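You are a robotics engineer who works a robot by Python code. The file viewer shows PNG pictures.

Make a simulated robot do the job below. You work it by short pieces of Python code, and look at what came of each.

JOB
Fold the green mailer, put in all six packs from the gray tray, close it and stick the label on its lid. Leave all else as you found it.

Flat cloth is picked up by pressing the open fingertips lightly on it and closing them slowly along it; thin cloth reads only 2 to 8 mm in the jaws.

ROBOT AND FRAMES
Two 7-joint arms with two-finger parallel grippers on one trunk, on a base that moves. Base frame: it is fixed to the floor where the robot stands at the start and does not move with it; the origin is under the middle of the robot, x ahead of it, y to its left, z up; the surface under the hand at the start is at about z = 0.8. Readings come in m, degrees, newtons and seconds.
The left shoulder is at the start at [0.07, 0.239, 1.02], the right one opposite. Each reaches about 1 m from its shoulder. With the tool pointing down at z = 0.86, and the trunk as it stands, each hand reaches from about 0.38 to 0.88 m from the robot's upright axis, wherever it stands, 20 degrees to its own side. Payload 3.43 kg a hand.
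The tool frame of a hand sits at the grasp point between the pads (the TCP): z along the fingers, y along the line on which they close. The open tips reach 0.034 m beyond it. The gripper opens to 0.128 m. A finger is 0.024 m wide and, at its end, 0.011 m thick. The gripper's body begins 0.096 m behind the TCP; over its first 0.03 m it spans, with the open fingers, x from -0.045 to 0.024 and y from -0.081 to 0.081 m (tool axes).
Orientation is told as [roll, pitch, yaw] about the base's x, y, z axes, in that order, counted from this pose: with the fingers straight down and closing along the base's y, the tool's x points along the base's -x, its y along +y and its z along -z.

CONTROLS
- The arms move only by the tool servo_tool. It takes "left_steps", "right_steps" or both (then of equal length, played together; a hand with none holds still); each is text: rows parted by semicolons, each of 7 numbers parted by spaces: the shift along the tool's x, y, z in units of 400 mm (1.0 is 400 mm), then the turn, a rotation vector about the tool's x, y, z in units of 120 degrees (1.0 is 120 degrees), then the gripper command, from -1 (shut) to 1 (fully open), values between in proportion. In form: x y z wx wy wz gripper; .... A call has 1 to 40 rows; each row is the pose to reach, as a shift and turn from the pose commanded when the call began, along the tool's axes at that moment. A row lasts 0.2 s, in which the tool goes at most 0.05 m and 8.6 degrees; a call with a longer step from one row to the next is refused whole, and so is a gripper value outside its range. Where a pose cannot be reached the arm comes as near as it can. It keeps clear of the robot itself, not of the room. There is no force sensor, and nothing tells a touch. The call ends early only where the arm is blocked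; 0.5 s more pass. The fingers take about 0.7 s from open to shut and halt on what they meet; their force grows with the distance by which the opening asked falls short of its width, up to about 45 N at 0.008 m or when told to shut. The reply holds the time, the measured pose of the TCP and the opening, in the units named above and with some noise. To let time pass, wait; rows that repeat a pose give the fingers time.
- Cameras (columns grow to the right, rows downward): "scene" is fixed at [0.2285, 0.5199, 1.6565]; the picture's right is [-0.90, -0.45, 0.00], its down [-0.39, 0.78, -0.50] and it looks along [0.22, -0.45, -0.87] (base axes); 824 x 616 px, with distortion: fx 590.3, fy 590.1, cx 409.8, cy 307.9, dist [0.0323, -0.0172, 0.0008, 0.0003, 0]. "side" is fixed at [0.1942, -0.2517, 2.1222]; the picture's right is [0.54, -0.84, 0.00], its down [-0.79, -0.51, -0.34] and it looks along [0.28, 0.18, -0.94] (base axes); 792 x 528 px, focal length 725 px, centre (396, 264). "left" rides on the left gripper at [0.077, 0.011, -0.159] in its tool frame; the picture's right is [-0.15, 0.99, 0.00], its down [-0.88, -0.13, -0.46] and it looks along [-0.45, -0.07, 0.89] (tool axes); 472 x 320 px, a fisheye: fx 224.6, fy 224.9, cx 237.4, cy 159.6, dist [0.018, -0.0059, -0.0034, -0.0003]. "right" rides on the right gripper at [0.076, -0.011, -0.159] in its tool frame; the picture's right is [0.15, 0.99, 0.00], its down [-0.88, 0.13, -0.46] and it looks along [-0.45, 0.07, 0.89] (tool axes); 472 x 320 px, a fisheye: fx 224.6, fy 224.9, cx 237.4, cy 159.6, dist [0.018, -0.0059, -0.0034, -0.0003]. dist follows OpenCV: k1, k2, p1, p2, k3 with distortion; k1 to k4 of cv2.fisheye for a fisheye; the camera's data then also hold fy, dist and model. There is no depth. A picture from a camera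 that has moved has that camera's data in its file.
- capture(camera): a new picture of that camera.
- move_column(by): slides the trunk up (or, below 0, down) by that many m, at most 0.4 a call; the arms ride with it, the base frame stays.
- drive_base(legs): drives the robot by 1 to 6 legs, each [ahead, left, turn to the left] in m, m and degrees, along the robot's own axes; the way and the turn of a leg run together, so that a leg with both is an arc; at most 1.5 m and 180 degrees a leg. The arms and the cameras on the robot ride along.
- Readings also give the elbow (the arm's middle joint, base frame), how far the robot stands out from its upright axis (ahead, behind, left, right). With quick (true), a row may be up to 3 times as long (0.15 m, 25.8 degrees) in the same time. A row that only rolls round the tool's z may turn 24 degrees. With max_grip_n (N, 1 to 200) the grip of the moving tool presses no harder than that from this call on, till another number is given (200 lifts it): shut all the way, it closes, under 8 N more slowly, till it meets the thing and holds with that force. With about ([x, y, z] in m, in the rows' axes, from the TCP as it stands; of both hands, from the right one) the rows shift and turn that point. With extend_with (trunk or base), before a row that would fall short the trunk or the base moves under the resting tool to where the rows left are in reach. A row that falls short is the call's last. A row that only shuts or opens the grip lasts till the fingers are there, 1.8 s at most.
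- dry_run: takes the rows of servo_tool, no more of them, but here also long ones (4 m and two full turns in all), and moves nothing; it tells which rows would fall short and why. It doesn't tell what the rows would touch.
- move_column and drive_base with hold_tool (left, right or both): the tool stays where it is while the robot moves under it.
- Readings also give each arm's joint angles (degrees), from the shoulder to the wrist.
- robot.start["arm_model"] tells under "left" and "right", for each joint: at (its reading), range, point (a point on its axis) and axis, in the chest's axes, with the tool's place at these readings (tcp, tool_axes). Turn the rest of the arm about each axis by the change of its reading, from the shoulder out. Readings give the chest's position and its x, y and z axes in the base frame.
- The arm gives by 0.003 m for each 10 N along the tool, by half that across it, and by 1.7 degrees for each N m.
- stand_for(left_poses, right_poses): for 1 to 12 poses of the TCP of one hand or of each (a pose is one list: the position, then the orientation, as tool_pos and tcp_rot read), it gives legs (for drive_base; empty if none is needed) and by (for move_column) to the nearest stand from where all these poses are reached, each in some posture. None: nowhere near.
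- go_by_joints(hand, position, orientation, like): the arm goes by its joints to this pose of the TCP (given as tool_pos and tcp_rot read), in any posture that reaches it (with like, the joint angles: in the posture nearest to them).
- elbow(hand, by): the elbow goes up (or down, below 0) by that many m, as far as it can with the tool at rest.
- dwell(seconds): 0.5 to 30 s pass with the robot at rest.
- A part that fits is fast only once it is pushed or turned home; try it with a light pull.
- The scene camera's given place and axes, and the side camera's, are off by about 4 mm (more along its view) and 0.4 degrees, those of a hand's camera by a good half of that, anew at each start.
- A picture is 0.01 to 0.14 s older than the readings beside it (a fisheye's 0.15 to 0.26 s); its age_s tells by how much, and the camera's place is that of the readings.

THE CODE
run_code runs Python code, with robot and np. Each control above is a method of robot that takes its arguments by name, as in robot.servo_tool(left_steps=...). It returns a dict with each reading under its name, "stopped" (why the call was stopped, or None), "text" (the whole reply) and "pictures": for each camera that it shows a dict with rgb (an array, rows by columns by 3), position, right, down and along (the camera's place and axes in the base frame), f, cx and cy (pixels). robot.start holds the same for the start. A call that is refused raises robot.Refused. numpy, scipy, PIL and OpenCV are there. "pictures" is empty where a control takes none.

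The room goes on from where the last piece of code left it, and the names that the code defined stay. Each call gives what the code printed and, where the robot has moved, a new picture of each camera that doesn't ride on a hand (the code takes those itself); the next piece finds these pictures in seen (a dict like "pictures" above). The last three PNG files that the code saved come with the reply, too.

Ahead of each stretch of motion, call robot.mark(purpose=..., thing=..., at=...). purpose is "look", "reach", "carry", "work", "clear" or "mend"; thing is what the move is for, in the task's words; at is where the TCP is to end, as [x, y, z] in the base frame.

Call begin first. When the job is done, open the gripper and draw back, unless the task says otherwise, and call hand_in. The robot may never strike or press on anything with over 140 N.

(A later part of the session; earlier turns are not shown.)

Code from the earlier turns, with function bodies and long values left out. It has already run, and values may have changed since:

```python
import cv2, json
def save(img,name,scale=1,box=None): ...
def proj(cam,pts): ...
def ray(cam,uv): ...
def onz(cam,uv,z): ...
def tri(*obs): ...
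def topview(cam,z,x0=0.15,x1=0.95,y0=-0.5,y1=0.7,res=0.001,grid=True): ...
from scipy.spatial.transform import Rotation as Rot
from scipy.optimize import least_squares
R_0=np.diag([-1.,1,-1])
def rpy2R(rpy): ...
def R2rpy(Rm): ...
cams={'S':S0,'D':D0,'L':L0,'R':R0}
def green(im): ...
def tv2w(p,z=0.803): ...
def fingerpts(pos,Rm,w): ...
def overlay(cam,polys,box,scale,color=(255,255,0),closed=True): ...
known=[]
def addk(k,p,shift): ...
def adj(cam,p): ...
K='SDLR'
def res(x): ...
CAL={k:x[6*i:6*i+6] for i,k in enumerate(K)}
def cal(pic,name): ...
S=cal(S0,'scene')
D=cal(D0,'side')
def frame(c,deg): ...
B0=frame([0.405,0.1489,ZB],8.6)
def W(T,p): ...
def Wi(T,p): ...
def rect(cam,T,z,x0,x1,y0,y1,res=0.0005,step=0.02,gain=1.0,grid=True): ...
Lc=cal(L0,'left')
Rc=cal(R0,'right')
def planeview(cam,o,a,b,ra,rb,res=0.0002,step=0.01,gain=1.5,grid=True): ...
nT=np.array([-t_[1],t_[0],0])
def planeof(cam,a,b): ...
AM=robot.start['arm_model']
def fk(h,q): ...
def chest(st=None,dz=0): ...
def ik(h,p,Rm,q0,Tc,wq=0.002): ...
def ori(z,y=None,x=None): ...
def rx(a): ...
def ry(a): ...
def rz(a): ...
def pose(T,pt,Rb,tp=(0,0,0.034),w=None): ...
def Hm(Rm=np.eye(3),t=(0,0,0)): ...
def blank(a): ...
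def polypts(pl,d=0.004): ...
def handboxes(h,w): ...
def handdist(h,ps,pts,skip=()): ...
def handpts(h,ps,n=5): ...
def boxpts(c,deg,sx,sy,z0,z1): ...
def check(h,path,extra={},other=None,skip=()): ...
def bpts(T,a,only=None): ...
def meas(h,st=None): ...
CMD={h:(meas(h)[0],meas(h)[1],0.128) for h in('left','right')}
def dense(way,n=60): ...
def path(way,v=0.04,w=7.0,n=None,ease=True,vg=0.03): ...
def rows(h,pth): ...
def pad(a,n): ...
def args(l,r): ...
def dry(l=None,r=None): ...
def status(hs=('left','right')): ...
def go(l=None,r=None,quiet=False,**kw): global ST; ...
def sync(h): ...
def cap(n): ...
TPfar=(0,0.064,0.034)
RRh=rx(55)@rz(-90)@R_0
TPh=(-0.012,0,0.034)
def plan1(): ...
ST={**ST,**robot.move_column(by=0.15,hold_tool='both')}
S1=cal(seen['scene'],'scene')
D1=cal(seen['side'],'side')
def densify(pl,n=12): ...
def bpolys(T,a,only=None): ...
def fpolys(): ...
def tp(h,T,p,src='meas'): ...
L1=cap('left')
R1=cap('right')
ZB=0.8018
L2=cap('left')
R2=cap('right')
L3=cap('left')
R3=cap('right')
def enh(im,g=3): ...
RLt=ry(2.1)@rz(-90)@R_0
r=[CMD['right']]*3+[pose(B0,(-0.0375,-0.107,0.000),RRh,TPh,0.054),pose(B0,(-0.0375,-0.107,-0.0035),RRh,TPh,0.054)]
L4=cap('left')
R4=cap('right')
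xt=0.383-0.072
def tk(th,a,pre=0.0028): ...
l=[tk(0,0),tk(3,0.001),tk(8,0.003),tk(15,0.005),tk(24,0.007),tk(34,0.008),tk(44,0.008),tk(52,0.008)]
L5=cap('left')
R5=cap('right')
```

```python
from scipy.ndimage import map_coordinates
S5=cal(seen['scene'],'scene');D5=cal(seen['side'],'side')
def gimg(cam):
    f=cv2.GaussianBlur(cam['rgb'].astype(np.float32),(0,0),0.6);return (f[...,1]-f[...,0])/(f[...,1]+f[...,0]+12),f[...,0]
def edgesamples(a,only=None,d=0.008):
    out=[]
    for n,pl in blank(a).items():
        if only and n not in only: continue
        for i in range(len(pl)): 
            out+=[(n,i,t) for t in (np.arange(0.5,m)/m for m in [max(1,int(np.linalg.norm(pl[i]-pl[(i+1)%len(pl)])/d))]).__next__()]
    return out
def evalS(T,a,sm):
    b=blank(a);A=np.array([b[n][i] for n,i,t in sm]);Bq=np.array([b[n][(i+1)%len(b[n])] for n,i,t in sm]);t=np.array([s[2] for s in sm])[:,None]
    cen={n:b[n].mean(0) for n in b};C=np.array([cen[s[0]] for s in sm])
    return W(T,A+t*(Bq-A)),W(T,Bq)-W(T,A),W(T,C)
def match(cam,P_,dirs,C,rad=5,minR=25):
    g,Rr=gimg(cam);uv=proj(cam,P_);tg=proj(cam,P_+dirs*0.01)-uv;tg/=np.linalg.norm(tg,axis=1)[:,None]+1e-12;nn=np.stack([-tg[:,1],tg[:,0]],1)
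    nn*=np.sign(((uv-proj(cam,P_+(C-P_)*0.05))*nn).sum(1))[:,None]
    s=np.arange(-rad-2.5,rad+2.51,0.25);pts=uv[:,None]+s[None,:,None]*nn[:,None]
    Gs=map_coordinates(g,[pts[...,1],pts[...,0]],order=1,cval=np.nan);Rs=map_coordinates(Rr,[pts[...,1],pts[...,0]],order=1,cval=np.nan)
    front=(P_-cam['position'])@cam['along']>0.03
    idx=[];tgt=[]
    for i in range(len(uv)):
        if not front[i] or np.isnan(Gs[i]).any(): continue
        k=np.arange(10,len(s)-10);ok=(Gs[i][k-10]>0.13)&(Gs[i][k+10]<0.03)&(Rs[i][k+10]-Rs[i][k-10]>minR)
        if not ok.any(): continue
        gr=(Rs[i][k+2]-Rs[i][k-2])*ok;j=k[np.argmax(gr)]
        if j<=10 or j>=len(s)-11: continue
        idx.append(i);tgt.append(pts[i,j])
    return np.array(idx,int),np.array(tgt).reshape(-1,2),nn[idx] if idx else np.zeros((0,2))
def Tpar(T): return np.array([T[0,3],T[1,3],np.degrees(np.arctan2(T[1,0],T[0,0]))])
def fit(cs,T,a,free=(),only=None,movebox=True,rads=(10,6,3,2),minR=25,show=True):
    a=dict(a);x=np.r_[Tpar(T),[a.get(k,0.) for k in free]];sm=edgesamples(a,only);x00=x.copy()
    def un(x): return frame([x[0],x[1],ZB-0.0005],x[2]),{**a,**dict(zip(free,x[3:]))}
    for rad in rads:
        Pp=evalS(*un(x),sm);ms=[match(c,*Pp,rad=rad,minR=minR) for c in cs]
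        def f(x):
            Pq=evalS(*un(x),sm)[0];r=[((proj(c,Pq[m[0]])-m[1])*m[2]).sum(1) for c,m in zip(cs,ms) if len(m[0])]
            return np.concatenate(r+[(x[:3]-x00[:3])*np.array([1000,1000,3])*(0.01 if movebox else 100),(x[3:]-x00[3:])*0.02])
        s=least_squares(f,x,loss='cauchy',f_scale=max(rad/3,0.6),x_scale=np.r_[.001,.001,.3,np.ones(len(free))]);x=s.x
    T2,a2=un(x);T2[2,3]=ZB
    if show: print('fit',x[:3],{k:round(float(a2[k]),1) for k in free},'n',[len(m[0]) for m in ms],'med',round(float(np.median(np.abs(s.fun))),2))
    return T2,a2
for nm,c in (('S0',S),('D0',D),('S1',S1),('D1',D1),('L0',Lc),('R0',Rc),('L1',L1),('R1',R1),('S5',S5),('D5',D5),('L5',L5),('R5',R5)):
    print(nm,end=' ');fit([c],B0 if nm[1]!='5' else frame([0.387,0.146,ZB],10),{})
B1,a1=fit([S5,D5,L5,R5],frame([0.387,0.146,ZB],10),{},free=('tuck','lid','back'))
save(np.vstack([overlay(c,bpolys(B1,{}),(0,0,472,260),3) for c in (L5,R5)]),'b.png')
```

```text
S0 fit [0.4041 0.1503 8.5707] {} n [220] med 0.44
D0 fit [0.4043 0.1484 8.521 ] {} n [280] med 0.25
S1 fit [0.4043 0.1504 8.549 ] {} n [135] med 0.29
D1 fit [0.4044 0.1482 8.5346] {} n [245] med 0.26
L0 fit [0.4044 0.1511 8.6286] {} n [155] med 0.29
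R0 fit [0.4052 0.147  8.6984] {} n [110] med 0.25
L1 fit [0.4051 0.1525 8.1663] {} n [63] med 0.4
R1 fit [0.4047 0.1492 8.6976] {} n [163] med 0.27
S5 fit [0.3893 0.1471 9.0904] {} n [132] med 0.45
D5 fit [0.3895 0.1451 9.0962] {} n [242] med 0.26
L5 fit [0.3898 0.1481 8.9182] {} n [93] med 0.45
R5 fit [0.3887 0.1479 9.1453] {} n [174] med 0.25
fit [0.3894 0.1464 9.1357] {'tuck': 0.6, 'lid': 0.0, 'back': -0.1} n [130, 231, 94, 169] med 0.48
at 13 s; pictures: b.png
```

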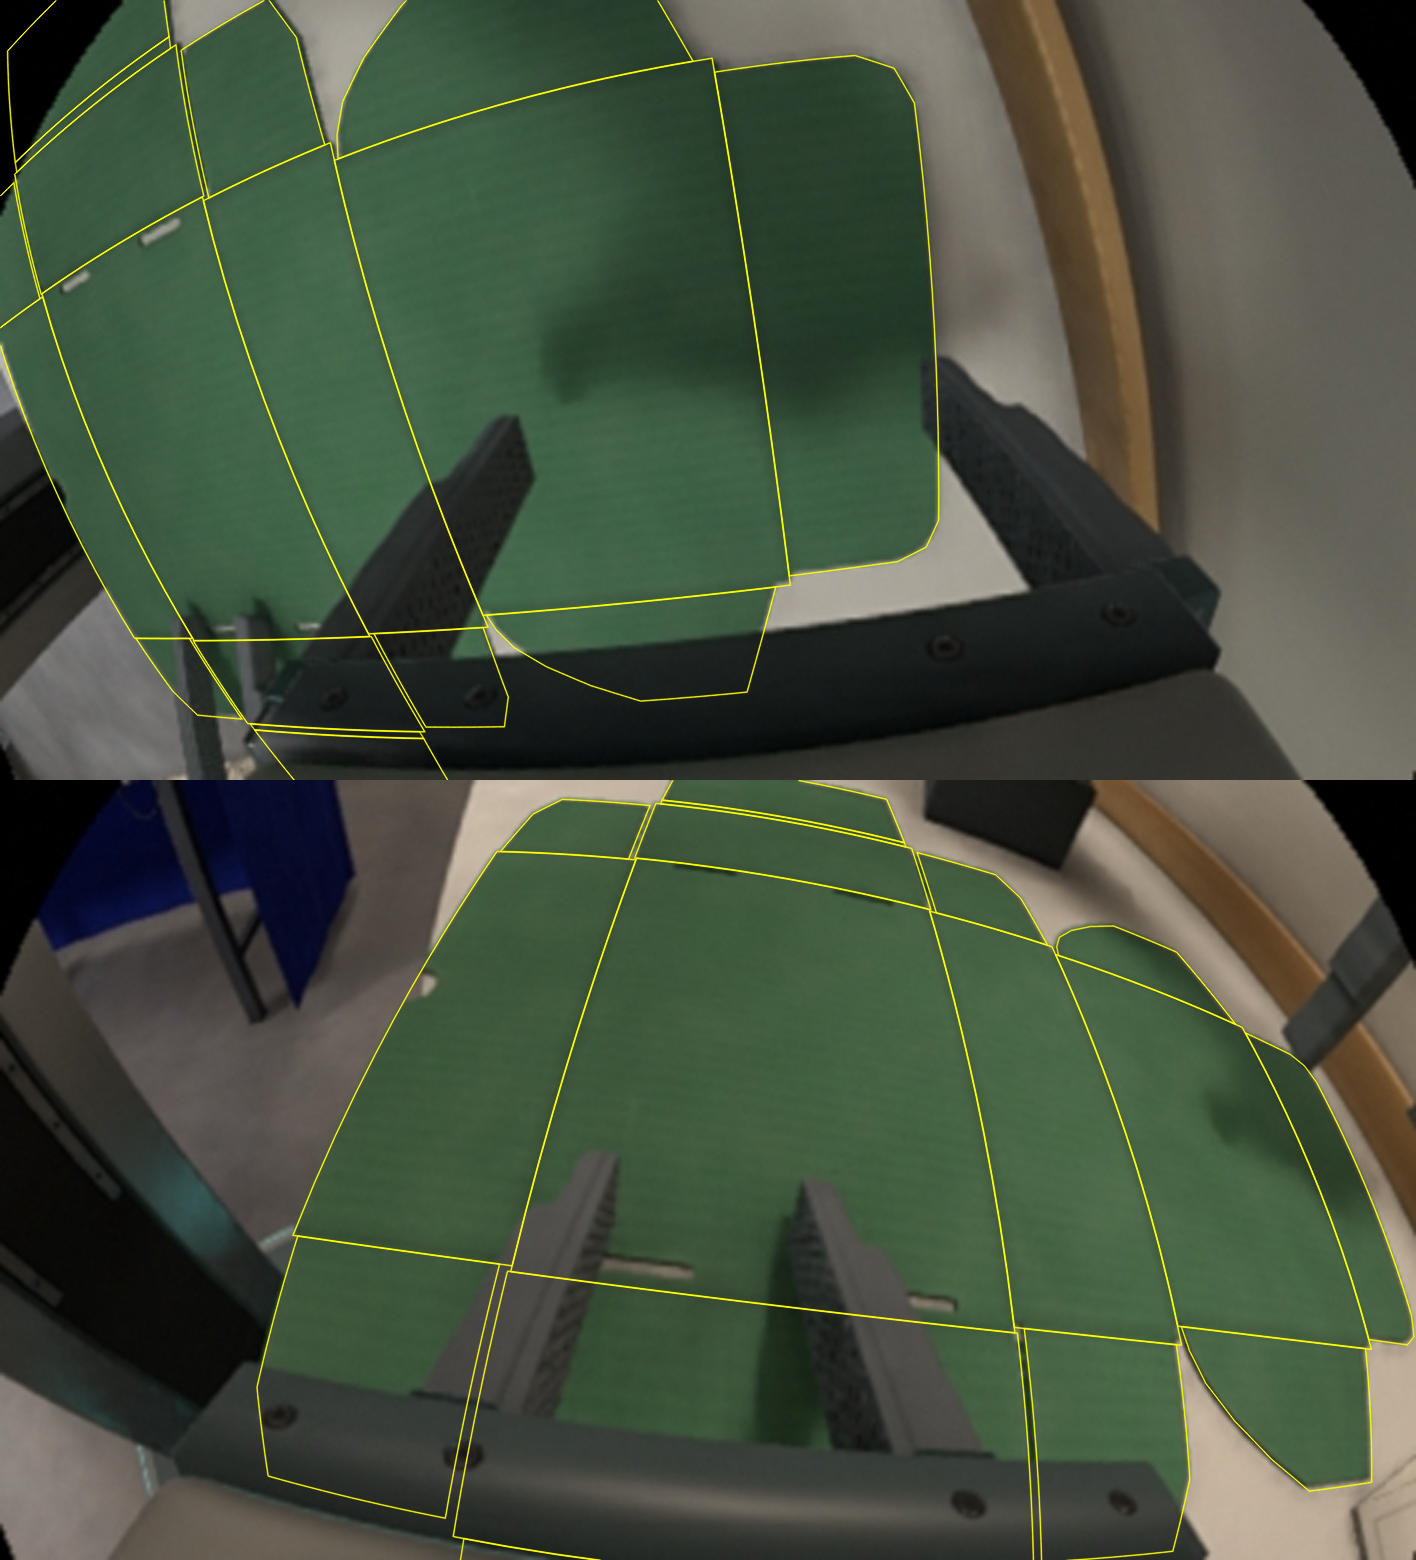

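```python
B1=frame([0.3894,0.1468,ZB],9.1)
sync('left')
def Rlt(roll): return ry(roll)@rz(-90)@R_0
TPc=(0,0,0.034)
xc=0.392+0.004-0.064
lw=[CMD['left'],pose(B1,(xc,0,0.022),Rlt(0.3),TPc,0.128),pose(B1,(xc,0,0.002),Rlt(0.3),TPc,0.128)]
l=path(lw,v=0.025)+[pose(B1,(xc,0,-0.0062),Rlt(-0.3),TPc,0.128)]
r=[pose(B1,(-0.0335,-0.107,0.006),RRh,TPh,0.054)]
check('left',l)
robot.mark(purpose='mend',thing='green mailer (tuck flap edge)',at=list(map(float,l[-1][0])))
go(l,r);print(tp('left',B1,TPfar),tp('left',B1,(0,-0.064,0.034)),tp('right',B1,TPh))
L6=cap('left')
go([(CMD['left'][0],CMD['left'][1],0.0)],max_grip_n=8)
w0=ST['left_grip_width'];print(w0,tp('left',B1,(0,w0/2,0.034)),tp('left',B1,(0,-w0/2,0.034)))
L7=cap('left');save(np.vstack([enh(overlay(c,[],(150,95,350,175),6),2) for c in (L6,L7)]),'a.png')
```

```text
left {'table': (-0.0049, '', 4), 'wall': (0.0434, '', 2)}
left pos [0.7159 0.2002 0.837 ] err mm(box) [-1.   1.1  7.4] rot err [-0.11  1.1   0.1 ] w 0.1279 q [ 82.  28. -90.  74.  84. -84. -36.] elb [0.456, 0.4146, 1.1133]
right pos [0.3763 0.014  0.837 ] err mm(box) [-0.4 -1.1 -0.1] rot err [ 0.1  -0.11  0.34] w 0.0541 q [  43.   41.  -69.  130. -102.   50.  -27.] elb [0.3114, -0.5001, 0.9263]
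t 14.8 chest [0.0037, 0.0007, 1.1698]
[394.4   1.1   0.3] [266.4   0.9   2.1] [ -34.  -108.     5.9]
left pos [0.7159 0.2    0.8367] err mm(box) [-1.   0.9  7.1] rot err [-0.01  1.4  -0.  ] w 0.1241 q [ 82.  28. -90.  73.  85. -85. -36.] elb [0.4565, 0.4128, 1.111]
right pos [0.3765 0.014  0.8372] err mm(box) [-0.2 -1.1  0.1] rot err [ 0.1  -0.11  0.34] w 0.0541 q [  43.   41.  -69.  130. -102.   50.  -27.] elb [0.3114, -0.5001, 0.9263]
t 19.9 chest [0.0038, 0.0007, 1.1696]
0.1241 [392.2   0.9  -0.3] [268.1   0.9   2.1]
at 20 s; pictures: scene, side, a.png
```

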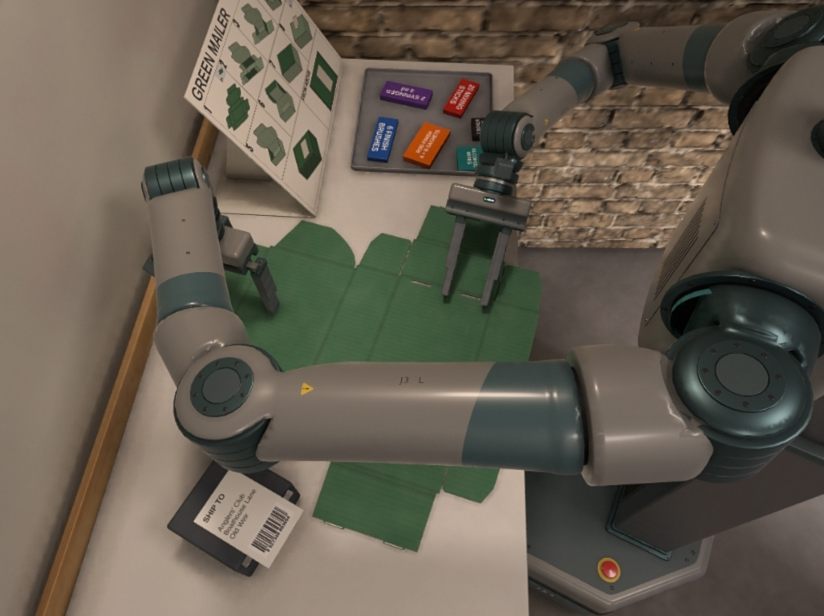

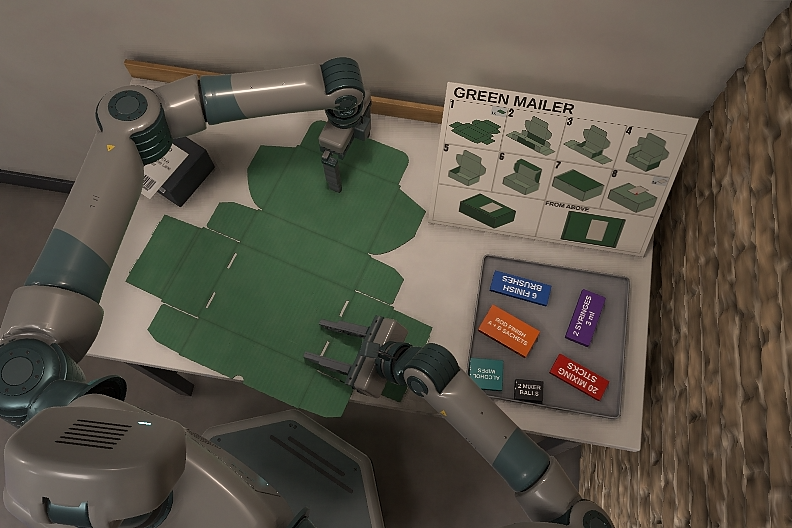

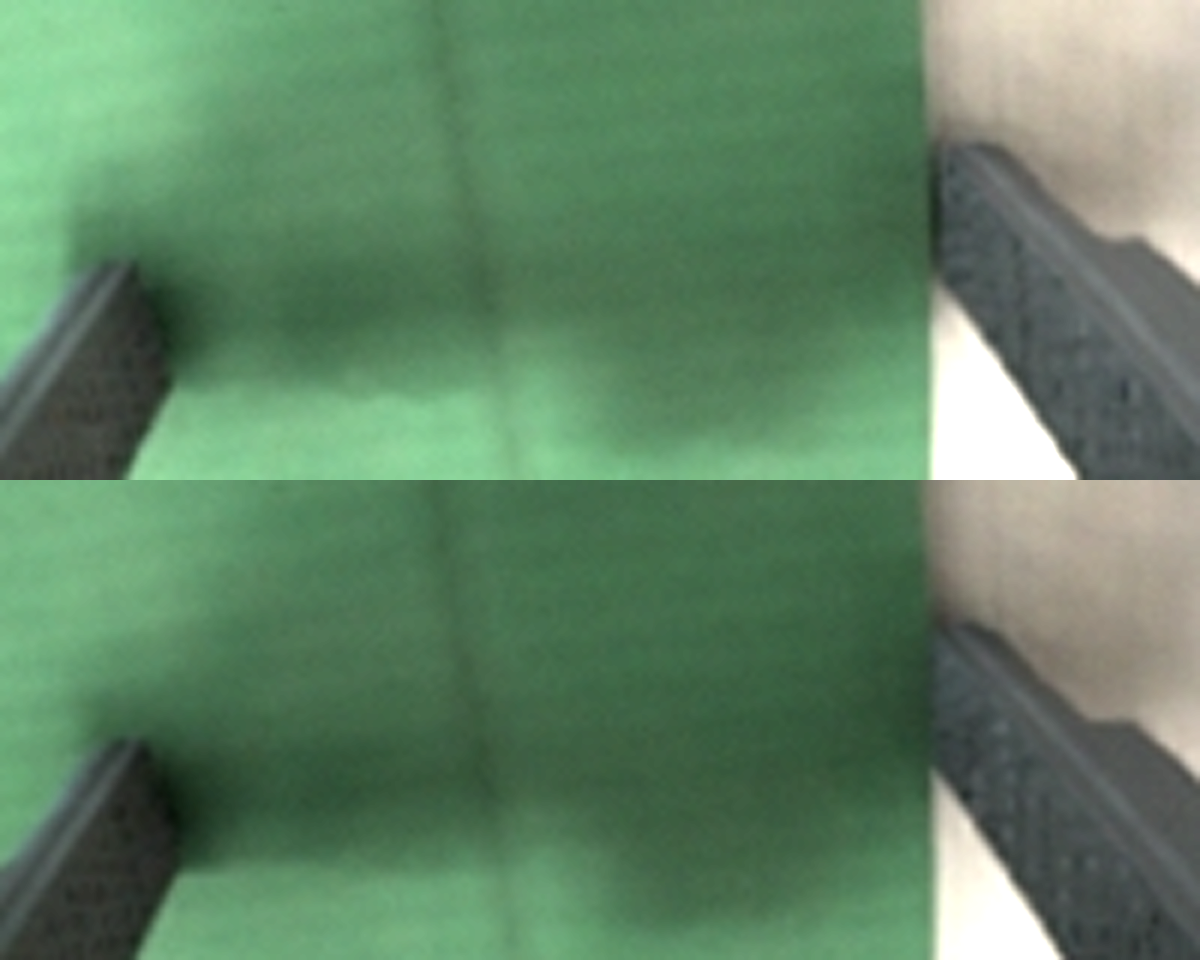

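```python
def AE(psi,d,Lf): s=np.radians(max(psi,0));return d*np.cos(s)+np.sqrt(Lf**2-(d*np.sin(s))**2)
A0=Wi(B1,CMD['left'][0]+CMD['left'][1]@np.array([0,-(w0/2+0.011),0.034]));print(A0)
d=w0+0.011-0.0716
l=[]
for psi,dz_ in ((2.5,0.0012),(7,0.0016),(13,0.002),(20,0.0026),(27,0.0032),(34,0.0038),(39,0.004)):
    w=AE(psi-1.5,d,0.0716)-0.011
    l.append(pose(B1,A0+[0,0,dz_],Rlt(-psi),(0,-(w/2+0.011),0.034),0.0))
print(w)
robot.mark(purpose='work',thing='green mailer (fold up the tuck flap)',at=list(map(float,l[-1][0])))
go(l);w1=ST['left_grip_width'];print(w1,tp('left',B1,(0,w1/2,0.034)),tp('left',B1,(0,-w1/2-0.011,0.034)))
L8=cap('left');R8=cap('right');save(np.vstack([L8['rgb'],R8['rgb']]),'a.png',2)
```

```text
[ 0.259  -0.     -0.0066]
0.0996460592570001
left pos [0.6695 0.1927 0.8658] err mm(box) [-1.   1.   1.9] rot err [0.2 0.1 0.1] w 0.0948 q [ 80.  39. -97. 115.  38. -82.   3.] elb [0.4148, 0.4881, 1.1082]
right pos [0.3767 0.0143 0.8371] err mm(box) [ 0.  -0.9 -0. ] rot err [ 0.1  -0.11  0.34] w 0.0541 q [  43.   41.  -69.  130. -102.   50.  -28.] elb [0.3101, -0.4985, 0.9288]
t 22.3 chest [0.0042, 0.0001, 1.173]
0.0948 [342.1   1.1  67.3] [259.7   1.2   0.9]
at 22 s; pictures: scene, side, a.png
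```

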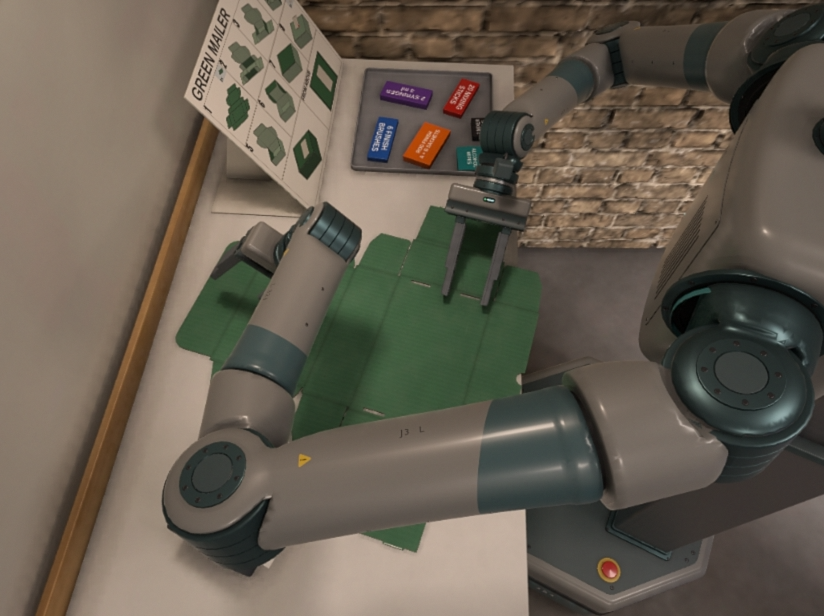

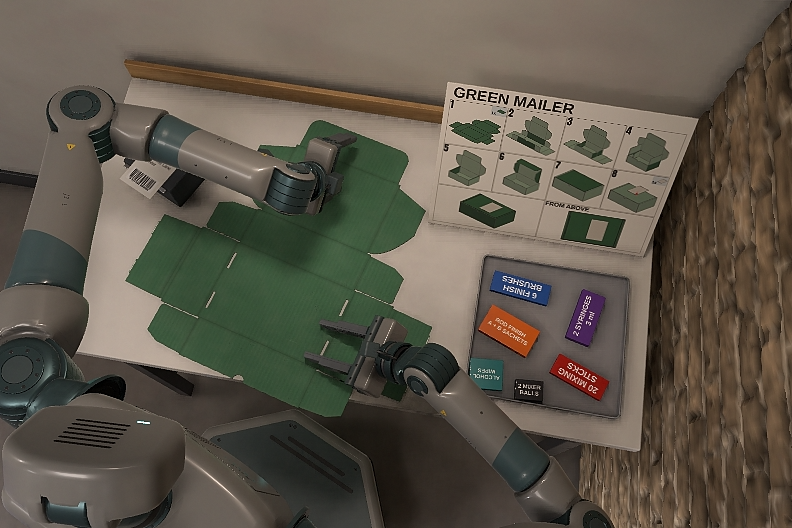

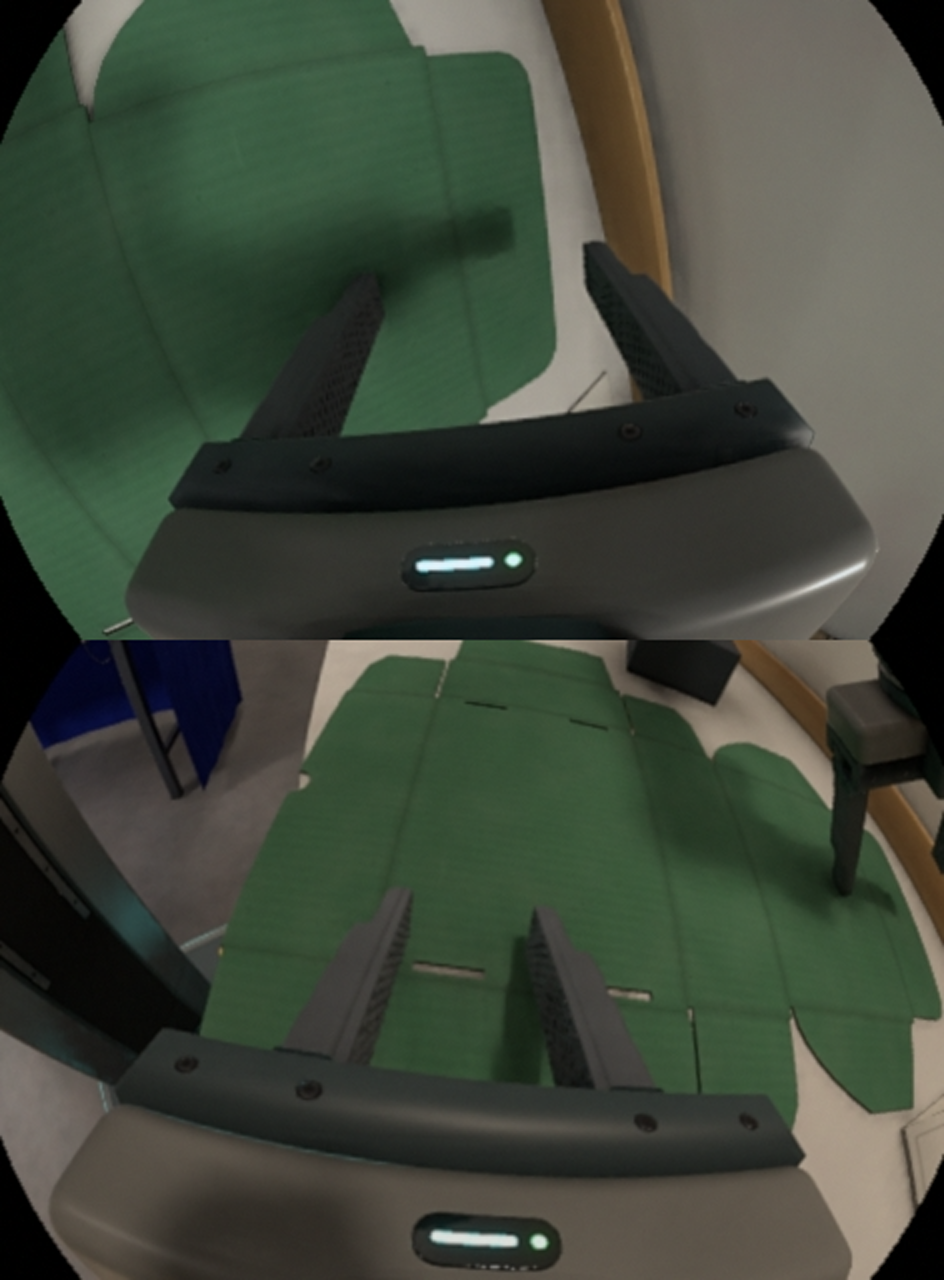

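```python
print('cart',onz(R8,(84,78),0),onz(R8,(20,55),0.1))
CMD['left']=(CMD['left'][0],CMD['left'][1],0.095)
lw=[CMD['left'],(CMD['left'][0]+[0,0,0.015],CMD['left'][1],0.095),pose(B1,(0.2,0.0,0.07),ry(-12)@rz(-50)@R_0,TPc,0.09)]
rw=[CMD['right'],(CMD['right'][0]+[0,0,0.012],CMD['right'][1],0.05),pose(B1,(-0.04,-0.14,0.07),rx(25)@rz(-50)@R_0,TPc,0.0)]
n=max(len(path(lw)),len(path(rw)));l=path(lw,n=n);r=path(rw,n=n);check('left',l,other=r);check('right',r)
robot.mark(purpose='reach',thing='green mailer (front wall)',at=list(map(float,r[-1][0])))
t=robot.dry_run(**args(l,r))['text'];print(t)
go(l,r,max_grip_n=200)
ST={**ST,**robot.drive_base(legs=[[-0.145,0.064,9.0]])};print(ST['text'])
sync('left');sync('right')
```

```text
cart [-0.8501  0.7759  0.    ] [-1.8823  0.8731  0.1   ]
left {'table': (0.0208, '', 0)}
right {'table': (0.0286, '', 0)}
every row is in reach
left pos [0.5797 0.1776 0.9065] err mm(box) [-0.2  0.3  1.4] rot err [0.04 0.23 0.1 ] w 0.0901 q [ 80.  40. -82. 117.  72. -94.  34.] elb [0.4168, 0.4867, 1.1148]
right pos [ 0.3751 -0.011   0.9029] err mm(box) [0.9 0.8 0.3] rot err [-0.13 -0.14  0.5 ] w 0.0003 q [  69.   32.  -76.  138. -102.   80.  -37.] elb [0.4275, -0.4367, 1.0395]
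t 25.6 chest [0.0049, -0.0001, 1.1686]
t: 27.7
left_tool_pos: [0.3983, 0.318, 0.907]
left_tcp_rot: [9.0, -7.5, -32.5]
left_grip_width: 0.0901
left_joint angles: [80.1, 39.6, -81.9, 116.5, 72.0, -93.9, 34.5]
left_elbow: [0.1917, 0.5967, 1.1141]
right_tool_pos: [0.225, 0.1, 0.9026]
right_tcp_rot: [16.6, 18.8, -28.8]
right_grip_width: 0.0003
right_joint angles: [69.0, 31.5, -76.5, 138.0, -102.4, 79.7, -36.7]
right_elbow: [0.3417, -0.3142, 1.0405]
trunk travel left (down, up): [-0.65, 0.29]
robot x, y, heading: [-0.1498, 0.0555, 8.7]
stands out: [0.631, 0.299, 0.56, 0.51]
chest position: [-0.143, 0.0543, 1.1695]
chest axes: [[0.988, 0.1542, -0.0044], [-0.1542, 0.988, -0.0002], [0.0043, 0.0008, 1.0]]
at 28 s; pictures: scene, side
```

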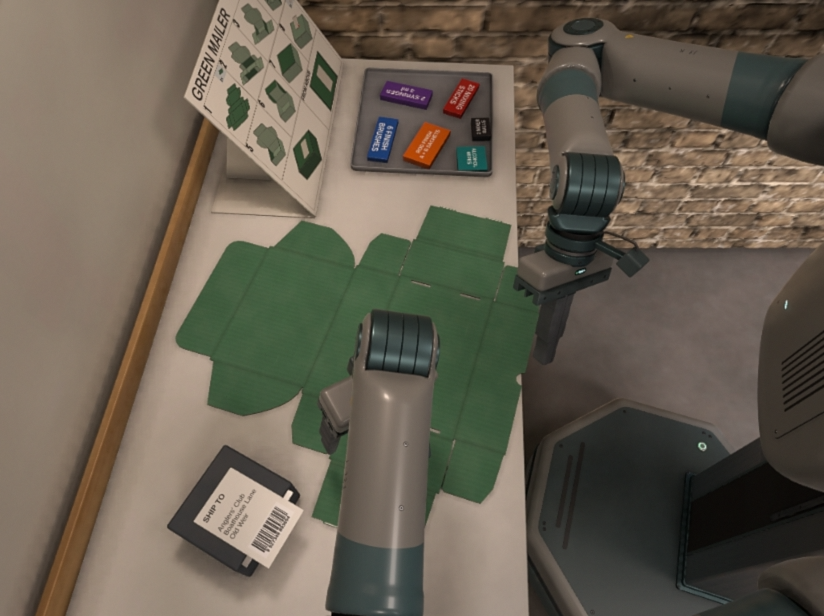

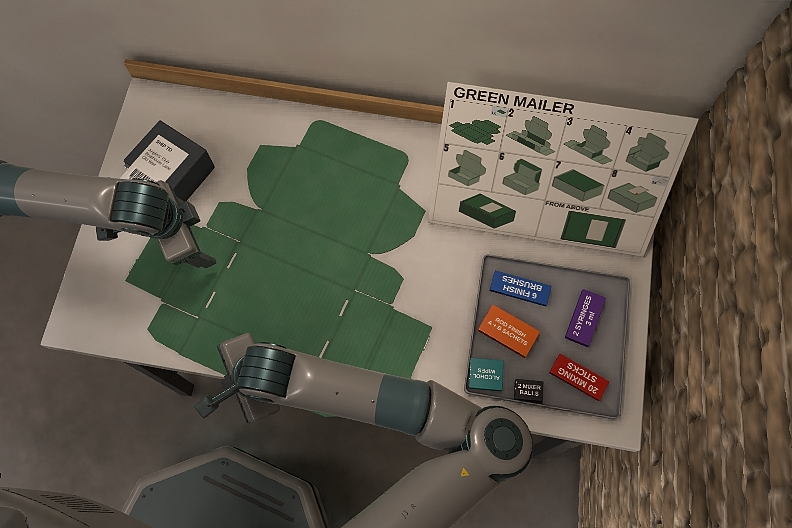

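```python
ZT=0.8003;ZB=0.8025
def uncal(c,k):
    p=CAL[k];B2=np.stack([c['right'],c['down'],c['along']],1);B=B2@Rot.from_rotvec(p[3:]).as_matrix().T;o=dict(c);o['position']=c['position']-B@p[:3];o['right'],o['down'],o['along']=B.T;return o
def allc(): return {'S':cal(seen['scene'],'scene'),'D':cal(seen['side'],'side'),'L':cap('left'),'R':cap('right')}
C9=allc()
views=[('S',S,0),('D',D,0),('S',S1,0),('D',D1,0),('L',Lc,0),('R',Rc,0),('L',L1,0),('R',R1,0),('S',S5,1),('D',D5,1),('L',L5,1),('R',R5,1),('L',L8,2),('R',R8,2)]+[(k,C9[k],2) for k in 'SDLR']
raw=[(k,uncal(c,k),b) for k,c,b in views];hv=[i for i,v in enumerate(raw) if v[0] in 'LR']
sm=edgesamples({},d=0.012);Pl=evalS(np.eye(4),{},sm)
x=np.r_[np.concatenate([CAL[k] for k in K]),[0.4045,0.149,8.55,0.3894,0.1465,9.1,0.3894,0.1465,9.1],np.zeros(6*len(hv))]
def camsof(x):
    out=[]
    for i,(k,c,b) in enumerate(raw):
        p=x[6*K.index(k):6*K.index(k)+6]+(x[33+6*hv.index(i):39+6*hv.index(i)] if i in hv else 0);out.append(adj(c,p))
    return out
def Tof(x,b): return frame([x[24+3*b],x[25+3*b],ZB-0.0005],x[26+3*b])
for it,rad in enumerate((4,2)):
    cs=camsof(x);ms=[match(c,*evalS(Tof(x,v[2]),{},sm),rad=rad) for c,v in zip(cs,raw)]
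    def f(x):
        cs=camsof(x);r=[((proj(c,W(Tof(x,v[2]),Pl[0][m[0]]))-m[1])*m[2]).sum(1)/1.0 for c,v,m in zip(cs,raw,ms)]
        for k,p,uv in known: r.append((proj(adj(cams[k],x[6*K.index(k):6*K.index(k)+6]),p)[0]-uv)/(0.8 if k in 'SD' else 0.7))
        for i,k in enumerate(K):
            s=1 if k in'SD' else .6
            r+= [x[6*i:6*i+3]/(np.array([.004,.004,.006])*s),x[6*i+3:6*i+6]/(np.radians(.4)*s)]
        r.append((x[33:].reshape(-1,6)/np.array([.0007]*3+[np.radians(.15)]*3)).ravel())
        return np.concatenate(r)
    sol=least_squares(f,x,loss='soft_l1',x_scale=np.r_[np.full(24,.002),[.001,.001,.2]*3,np.full(6*len(hv),.001)],max_nfev=12);x=sol.x
for i,k in enumerate(K): print(k,x[6*i:6*i+3],np.degrees(x[6*i+3:6*i+6]))
print(x[24:33]);print(np.round(x[33:].reshape(-1,6)*np.array([1000]*3+[57.3]*3),2))
CAL={k:x[6*i:6*i+6].copy() for i,k in enumerate(K)}
cs=camsof(x);S,D,S1,D1=cs[:4];Lc,Rc=cs[4:6]
B2=frame([x[30],x[31],ZB],x[32])
C9=allc()
for k in K: print(k,end=' ');fit([C9[k]],B2,{},rads=(4,2))
```

```text
S [0.0026 0.0003 0.0017] [-0.2585 -0.3267 -0.1222]
D [0.0016 0.0015 0.0011] [-0.3838 -0.2347 -0.0723]
L [-0.0024 -0.0006 -0.0061] [ 0.043  -0.0766 -0.0736]
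R [ 0.0024 -0.0023  0.0019] [ 0.0141 -0.0392  0.1807]
[0.4053 0.1499 8.642  0.3904 0.1467 9.1667 0.3908 0.1474 9.1856]
[[ 0.26  0.14 -0.11 -0.11 -0.01  0.15]
 [ 0.34  0.36 -0.26 -0.06  0.04  0.07]
 [-0.14  0.47  0.21 -0.01  0.02 -0.02]
 [-0.36  0.15 -0.21  0.08 -0.04  0.06]
 [ 0.34  0.19  0.28  0.01  0.04  0.06]
 [ 0.02  0.44  0.14 -0.08 -0.04  0.07]
 [-0.17  0.59 -0.37 -0.06 -0.01 -0.05]
 [-0.34  0.    0.33 -0.05 -0.1  -0.07]
 [-0.34 -0.19 -0.53 -0.01 -0.06 -0.18]
 [ 0.72 -0.19 -0.25 -0.01  0.2  -0.08]]
S fit [0.3907 0.1475 9.1802] {} n [219] med 0.25
D fit [0.3907 0.1476 9.1867] {} n [233] med 0.25
L fit [0.3916 0.1484 9.1154] {} n [124] med 0.27
R fit [0.3906 0.1435 9.3189] {} n [85] med 0.2
at 28 s; pictures: none, as the robot has not moved
```

```python
B0=B2.copy()
TPf=(-0.012,0,0.034);RRf=ry(-30)@R_0
lw=[CMD['left'],pose(B2,(0.022,0.075,0.025),R_0,TPc,0.09),pose(B2,(0.022,0.07,0.002),R_0,TPc,0.09)]
rw=[CMD['right'],pose(B2,(-0.185,-0.085,0.022),ry(-24)@rx(5)@rz(-10)@R_0,TPf,0),pose(B2,(-0.174,-0.107,-0.014),RRf,TPf,0),pose(B2,(-0.152,-0.108,-0.02),RRf,TPf,0)]
n=max(len(path(lw)),len(path(rw,v=0.03)));l=path(lw,n=n-1)+[pose(B2,(0.022,0.07,-0.0045),R_0,TPc,0.09)];r=path(rw,n=n)
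check('left',l,other=r);check('right',r,bpts(B2,{},('front','feR')))
print([round(float(0.2594-(handpts('right',p)[handpts('right',p)[:,2]<ZT+0.003]@nT).max()),4) for p in r if (handpts('right',p)[:,2]<ZT+0.003).any()])
def fw(th,tilt=30):
    t=np.radians(th)
    if th<=60: p=np.array([-0.081-0.078*np.cos(t)+0.010,-0.108,0.078*np.sin(t)-0.001-0.0173])
    else: p=np.array([-0.081-0.058*np.cos(t)-0.001*np.sin(t),-0.108,0.058*np.sin(t)-0.001-0.001*np.cos(t)])
    return pose(B2,p,ry(-tilt)@R_0,TPf,0)
r2=[fw(t) for t in (5,15,28,42,56,70,85,100,112,120)]
check('right',r2,other=l[-1:])
t=robot.dry_run(**args(l,r+r2))['text'];print(t)
if t.startswith('every'):
    robot.mark(purpose='reach',thing='green mailer (front wall)',at=list(map(float,r[-1][0])))
    go(l,r);print(tp('left',B2,TPc),tp('right',B2,TPf))
    C=allc();save(np.vstack([C['L']['rgb'],C['R']['rgb']]),'a.png',2)
```

```text
left {'table': (-0.0023, '', 10), 'disp': (0.0573, 'f+', 0)}
right {'table': (-0.0298, '', 10), 'front': (0.0039, 'f+', 10), 'feR': (0.0072, 'f-', 10)}
[0.049, 0.0269, 0.0123]
right {'table': (-0.0213, '', 0)}
right hand would fall short: row 3, 4, 5, 6, 7, 8, 9, 10, 11, 12, 13, 14, 15, 16, 17, 18, 19 (row 3: joint 4 at its end (1 is at the shoulder); short by 0.012 m and 6.0 degrees; another posture of the arm reaches the last pose; with extend_with the robot looks for a place from which the rows are in reach)
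at 28 s; pictures: scene, side
```

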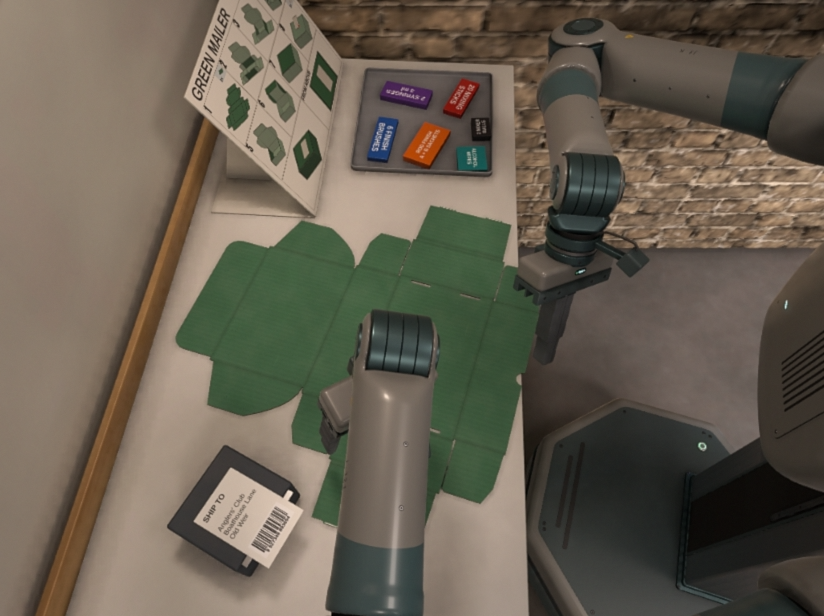

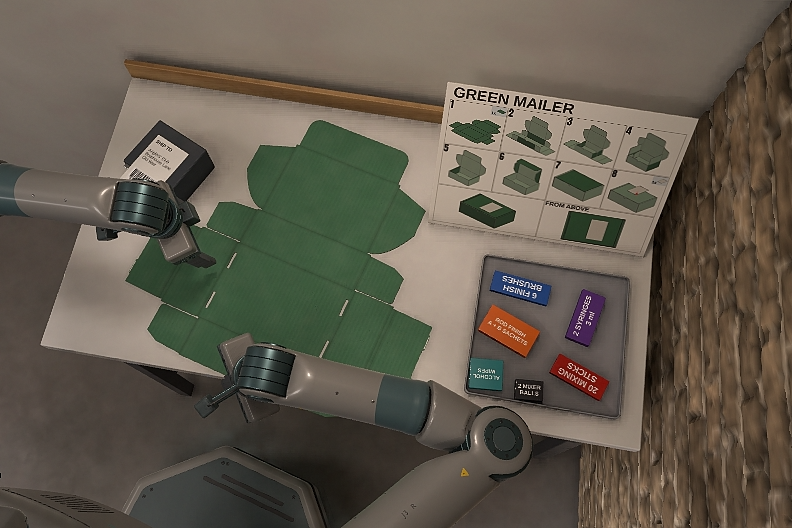

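```python
def ikpath(h,pth,dz=0,q=None,Tc=None,verbose=False):
    q=np.array(ST[h+'_joint angles']) if q is None else q;Tc=chest(dz=dz) if Tc is None else Tc;rg=np.array(AM[h]['range']);worst=0;mm=np.full(7,999.);E=[]
    for p_,R_,_ in pth:
        q,e,J=ik(h,p_,R_,q,Tc);worst=max(worst,e);mm=np.minimum(mm,np.minimum(q-rg[:,0],rg[:,1]-q));E.append(J[3])
        if verbose: print(np.round(q),round(e,2),J[3])
    print(h,'dz',dz,'err',round(worst,2),'margins',np.round(mm),'elbow zmin',round(min(e[2] for e in E),3),'last q',np.round(q));return q
for dz in (0.08,0.12,0.16,0.2): ikpath('right',r+r2,dz)
ikpath('left',l,0.16)
```

```text
right dz 0.08 err 2.52 margins [ 96.  45.  29.   1.   1.   7. 103.] elbow zmin 1.021 last q [  74.   29. -107.  136. -146.   95.  -69.]
right dz 0.12 err 0.23 margins [ 88.  40.  15.   1.   1.  12. 115.] elbow zmin 1.065 last q [  82.   23. -124.  133. -149.   85.  -57.]
right dz 0.16 err 0.0 margins [ 83.  32.   3.   5.   1.  20. 119.] elbow zmin 1.088 last q [  87.   15. -139.  128. -152.   76.  -43.]
right dz 0.2 err 0.74 margins [ 85.  30.   1.  10.   1.  26. 119.] elbow zmin 1.113 last q [  85.   12. -142.  124. -155.   73.  -40.]
left dz 0.16 err 0.0 margins [103.  46.  58.  36. 100.  27. 103.] elbow zmin 1.119 last q [ 58.  23. -84.  91.  61. -84.  68.]
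at 28 s; pictures: none, as the robot has not moved
```

```python
def Rf(tilt,lean): return ry(-tilt)@rx(lean)@R_0
def fw(th,tilt=25,lean=0,ov=0.02,y=-0.108):
    t=np.radians(th);a=np.radians(tilt)
    if th<=90-tilt: p=np.array([-0.081-0.078*np.cos(t)+ov*np.sin(a),y,0.078*np.sin(t)-0.001-ov*np.cos(a)])
    else: p=np.array([-0.081-(0.078-ov)*np.cos(t)-0.001*np.sin(t),y,(0.078-ov)*np.sin(t)-0.001-0.001*np.cos(t)])
    return pose(B2,p,Rf(tilt,lean),TPf,0)
for tilt in (15,25):
  for lean in (-15,0,15):
    for dz in (0.08,0.14):
        print(tilt,lean,end=' ');ikpath('right',[fw(t,tilt,lean) for t in (-3,15,35,60,90,120)],dz)
```

```text
15 -15 right dz 0.08 err 0.0 margins [ 89.  38.  32.  11.  36.  12. 101.] elbow zmin 1.099 last q [  81.   19. -106.  123. -117.   98.  -71.]
15 -15 right dz 0.14 err 0.0 margins [ 93.  38.  28.  17.  29.  16. 100.] elbow zmin 1.126 last q [  77.   18. -111.  118. -124.   93.  -72.]
15 0 right dz 0.08 err 0.0 margins [91. 51. 36.  4. 23. 22. 94.] elbow zmin 1.087 last q [  79.   30. -103.  129. -124.   85.  -78.]
15 0 right dz 0.14 err 0.0 margins [96. 50. 32. 10. 17. 27. 95.] elbow zmin 1.117 last q [  74.   30. -108.  125. -131.   81.  -77.]
15 15 right dz 0.08 err 0.0 margins [96. 64. 41.  1. 15. 38. 85.] elbow zmin 1.074 last q [  74.   42.  -99.  132. -128.   70.  -87.]
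15 15 right dz 0.14 err 0.0 margins [100.  63.  38.   8.   9.  44.  86.] elbow zmin 1.109 last q [  70.   41. -104.  127. -135.   64.  -86.]
25 -15 right dz 0.08 err 0.0 margins [ 89.  35.  26.   8.  27.   6. 110.] elbow zmin 1.089 last q [  81.   17. -112.  128. -128.  101.  -62.]
25 -15 right dz 0.14 err 0.0 margins [ 94.  35.  22.  14.  20.  10. 110.] elbow zmin 1.115 last q [  76.   16. -116.  122. -134.   97.  -62.]
25 0 right dz 0.08 err 0.14 margins [ 92.  47.  29.   1.  10.  15. 103.] elbow zmin 1.074 last q [  78.   29. -108.  134. -138.   89.  -69.]
25 0 right dz 0.14 err 0.0 margins [ 96.  48.  25.   7.   3.  20. 103.] elbow zmin 1.104 last q [  74.   28. -113.  129. -145.   85.  -69.]
25 15 right dz 0.08 err 1.68 margins [96. 60. 69.  1.  1. 19. 64.] elbow zmin 0.952 last q [  36.   37.  -58.  137. -146.   93. -108.]
25 15 right dz 0.14 err 1.89 margins [81. 63. 72.  5.  1. 30. 60.] elbow zmin 0.978 last q [  38.   40.  -71.  131. -152.   81. -104.]
at 28 s; pictures: none, as the robot has not moved
```

```python
RRf=Rf(20,-5)
def plan2():
    lw=[CMD['left'],pose(B2,(0.024,0.085,0.025),R_0,TPc,0.08),pose(B2,(0.024,0.078,0.002),R_0,TPc,0.07)]
    rw=[CMD['right'],pose(B2,(-0.182,-0.085,0.022),ry(-16)@rz(-10)@R_0,TPf,0),pose(B2,(-0.172,-0.107,-0.014),RRf,TPf,0),pose(B2,(-0.154,-0.108,-0.021),RRf,TPf,0)]
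    n=max(len(path(lw)),len(path(rw,v=0.03)));return path(lw,n=n-1)+[pose(B2,(0.024,0.078,-0.0045),R_0,TPc,0.07)],path(rw,n=n)
l,r=plan2()
robot.mark(purpose='reach',thing='green mailer (front wall)',at=list(map(float,r[-1][0])))
ST={**ST,**robot.move_column(by=0.12,hold_tool='both')};sync('left');sync('right');status()
l,r=plan2()
r2=[fw(t,20,-5) for t in (5,15,28,42,56,70,85,100,112,120)]
check('left',l,other=r);check('right',r,bpts(B2,{},('front','feR')));check('right',r2,other=l[-1:])
t=robot.dry_run(**args(l,r+r2))['text'];print(t)
if t.startswith('every'):
    go(l,r);print(tp('left',B2,TPc),tp('right',B2,TPf))
    C=allc();save(np.vstack([C['L']['rgb'],C['R']['rgb']]),'a.png',2)
```

```text
left pos [0.398  0.3177 0.9065] err mm(box) [0. 0. 0.] rot err [0. 0. 0.] w 0.0901 q [ 70.  39. -88. 112.  60. -85.  34.] elb [0.1783, 0.5919, 1.1687]
right pos [0.2247 0.1    0.9028] err mm(box) [0. 0. 0.] rot err [0. 0. 0.] w 0.0003 q [  57.   33.  -84.  132. -117.   73.  -45.] elb [0.3048, -0.329, 1.0851]
t 30.3 chest [-0.1441, 0.0533, 1.2872]
left {'table': (-0.0023, '', 10), 'disp': (0.0564, 'f+', 0)}
right {'table': (-0.0279, '', 10), 'front': (0.0025, 'f-', 10), 'feR': (0.0076, 'f-', 10)}
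right {'table': (-0.0199, '', 0)}
every row is in reach
left pos [0.4028 0.2269 0.8379] err mm(box) [ 0.5 -1.5  5.9] rot err [0.1  0.1  0.01] w 0.0698 q [ 61.  25. -82.  96.  64. -88.  70.] elb [0.2111, 0.5046, 1.0986]
right pos [0.2318 0.0129 0.8109] err mm(box) [-1.6 -2.4  1.7] rot err [-0.19 -0.2   0.05] w 0.0003 q [  63.   23. -116.  133. -149.   98.  -61.] elb [0.3287, -0.2607, 1.0914]
t 33.3 chest [-0.1455, 0.0544, 1.2895]
[24.5 76.6  1.4] [-155.5 -110.5  -19.2]
at 33 s; pictures: scene, side, a.png
```

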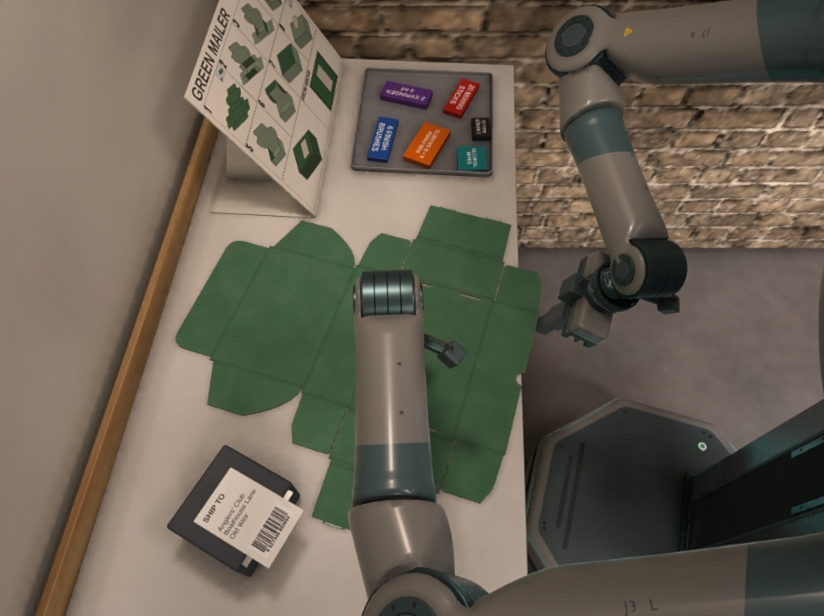

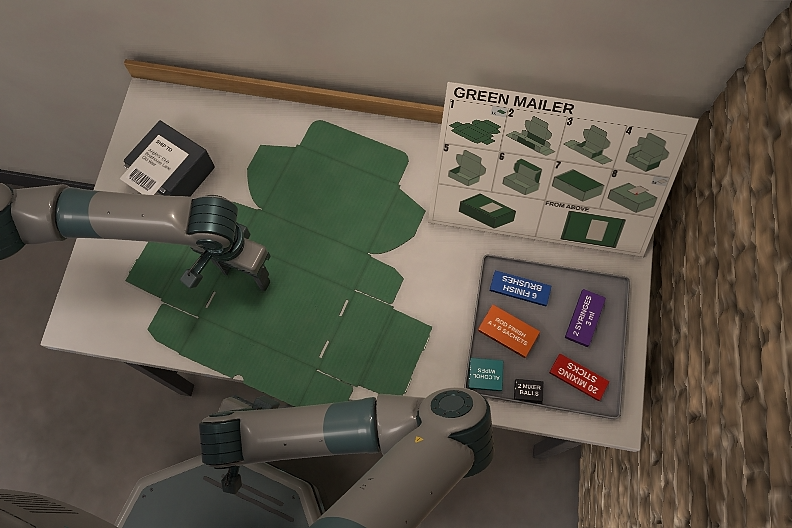

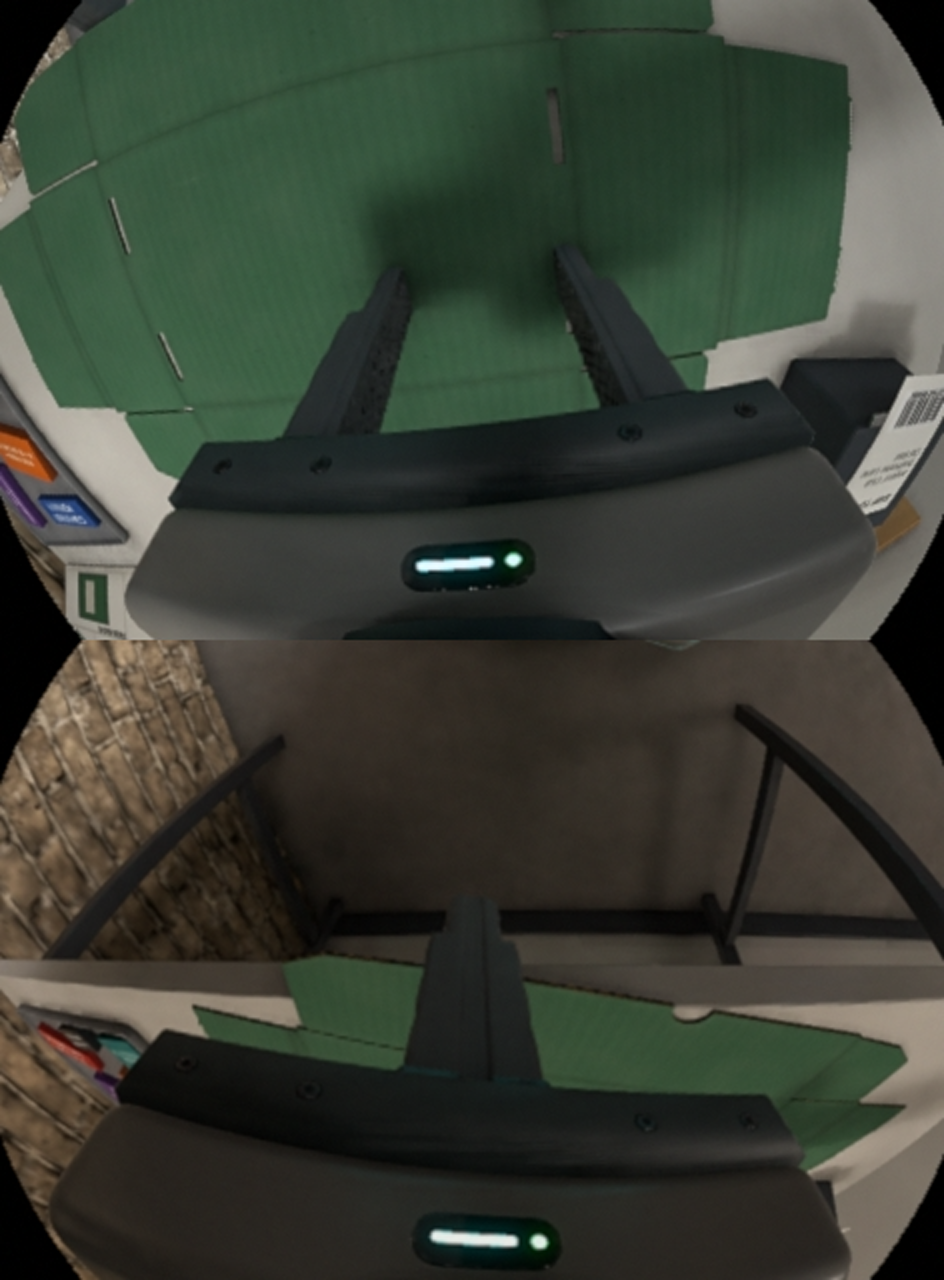

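```python
def sh(ps,v,T=None): T=B0 if T is None else T;return (ps[0]+T[:3,:3]@np.array(v,float),ps[1],ps[2])
r2=[sh(fw(t,20,-5),(0.003,0.002,-0.001)) for t in (0,8,18,30,44,58,72,87,102,114,121)]
robot.mark(purpose='work',thing='green mailer (fold up the front wall)',at=list(map(float,r2[-1][0])))
go(None,r2);print(tp('right',B2,TPf))
Ca=allc()
r3=[sh(fw(t,20,-5),(0.0,0.002,-0.001)) for t in (108,88,72)]
go(None,r3)
C=allc()
save(np.vstack([np.hstack([c['L']['rgb'],c['R']['rgb']]) for c in (Ca,C)]),'a.png',1.6)
```

```text
left pos [0.4066 0.2247 0.8364] err mm(box) [ 3.9 -4.2  4.4] rot err [ 0.2  -0.3   0.51] w 0.0698 q [ 61.  25. -82.  96.  63. -88.  70.] elb [0.2134, 0.5031, 1.1017]
right pos [0.3369 0.0312 0.8793] err mm(box) [ 0.1 -3.1  0.8] rot err [-0.09 -0.2   0.08] w 0.0003 q [  74.   26. -107.  127. -135.   91.  -73.] elb [0.3603, -0.272, 1.1691]
t 36.0 chest [-0.1437, 0.0532, 1.2894]
[ -48.8 -109.1   49.2]
left pos [0.4066 0.2247 0.8364] err mm(box) [ 3.9 -4.2  4.4] rot err [ 0.2  -0.3   0.41] w 0.0698 q [ 61.  25. -82.  96.  63. -88.  70.] elb [0.2134, 0.5031, 1.1017]
right pos [0.2856 0.0239 0.8825] err mm(box) [-0.8 -2.1 -0.6] rot err [ 0.09 -0.3   0.05] w 0.0003 q [  72.   25. -108.  134. -137.   97.  -66.] elb [0.3566, -0.2639, 1.1558]
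t 37.2 chest [-0.1438, 0.0532, 1.2895]
at 37 s; pictures: scene, side, a.png
```

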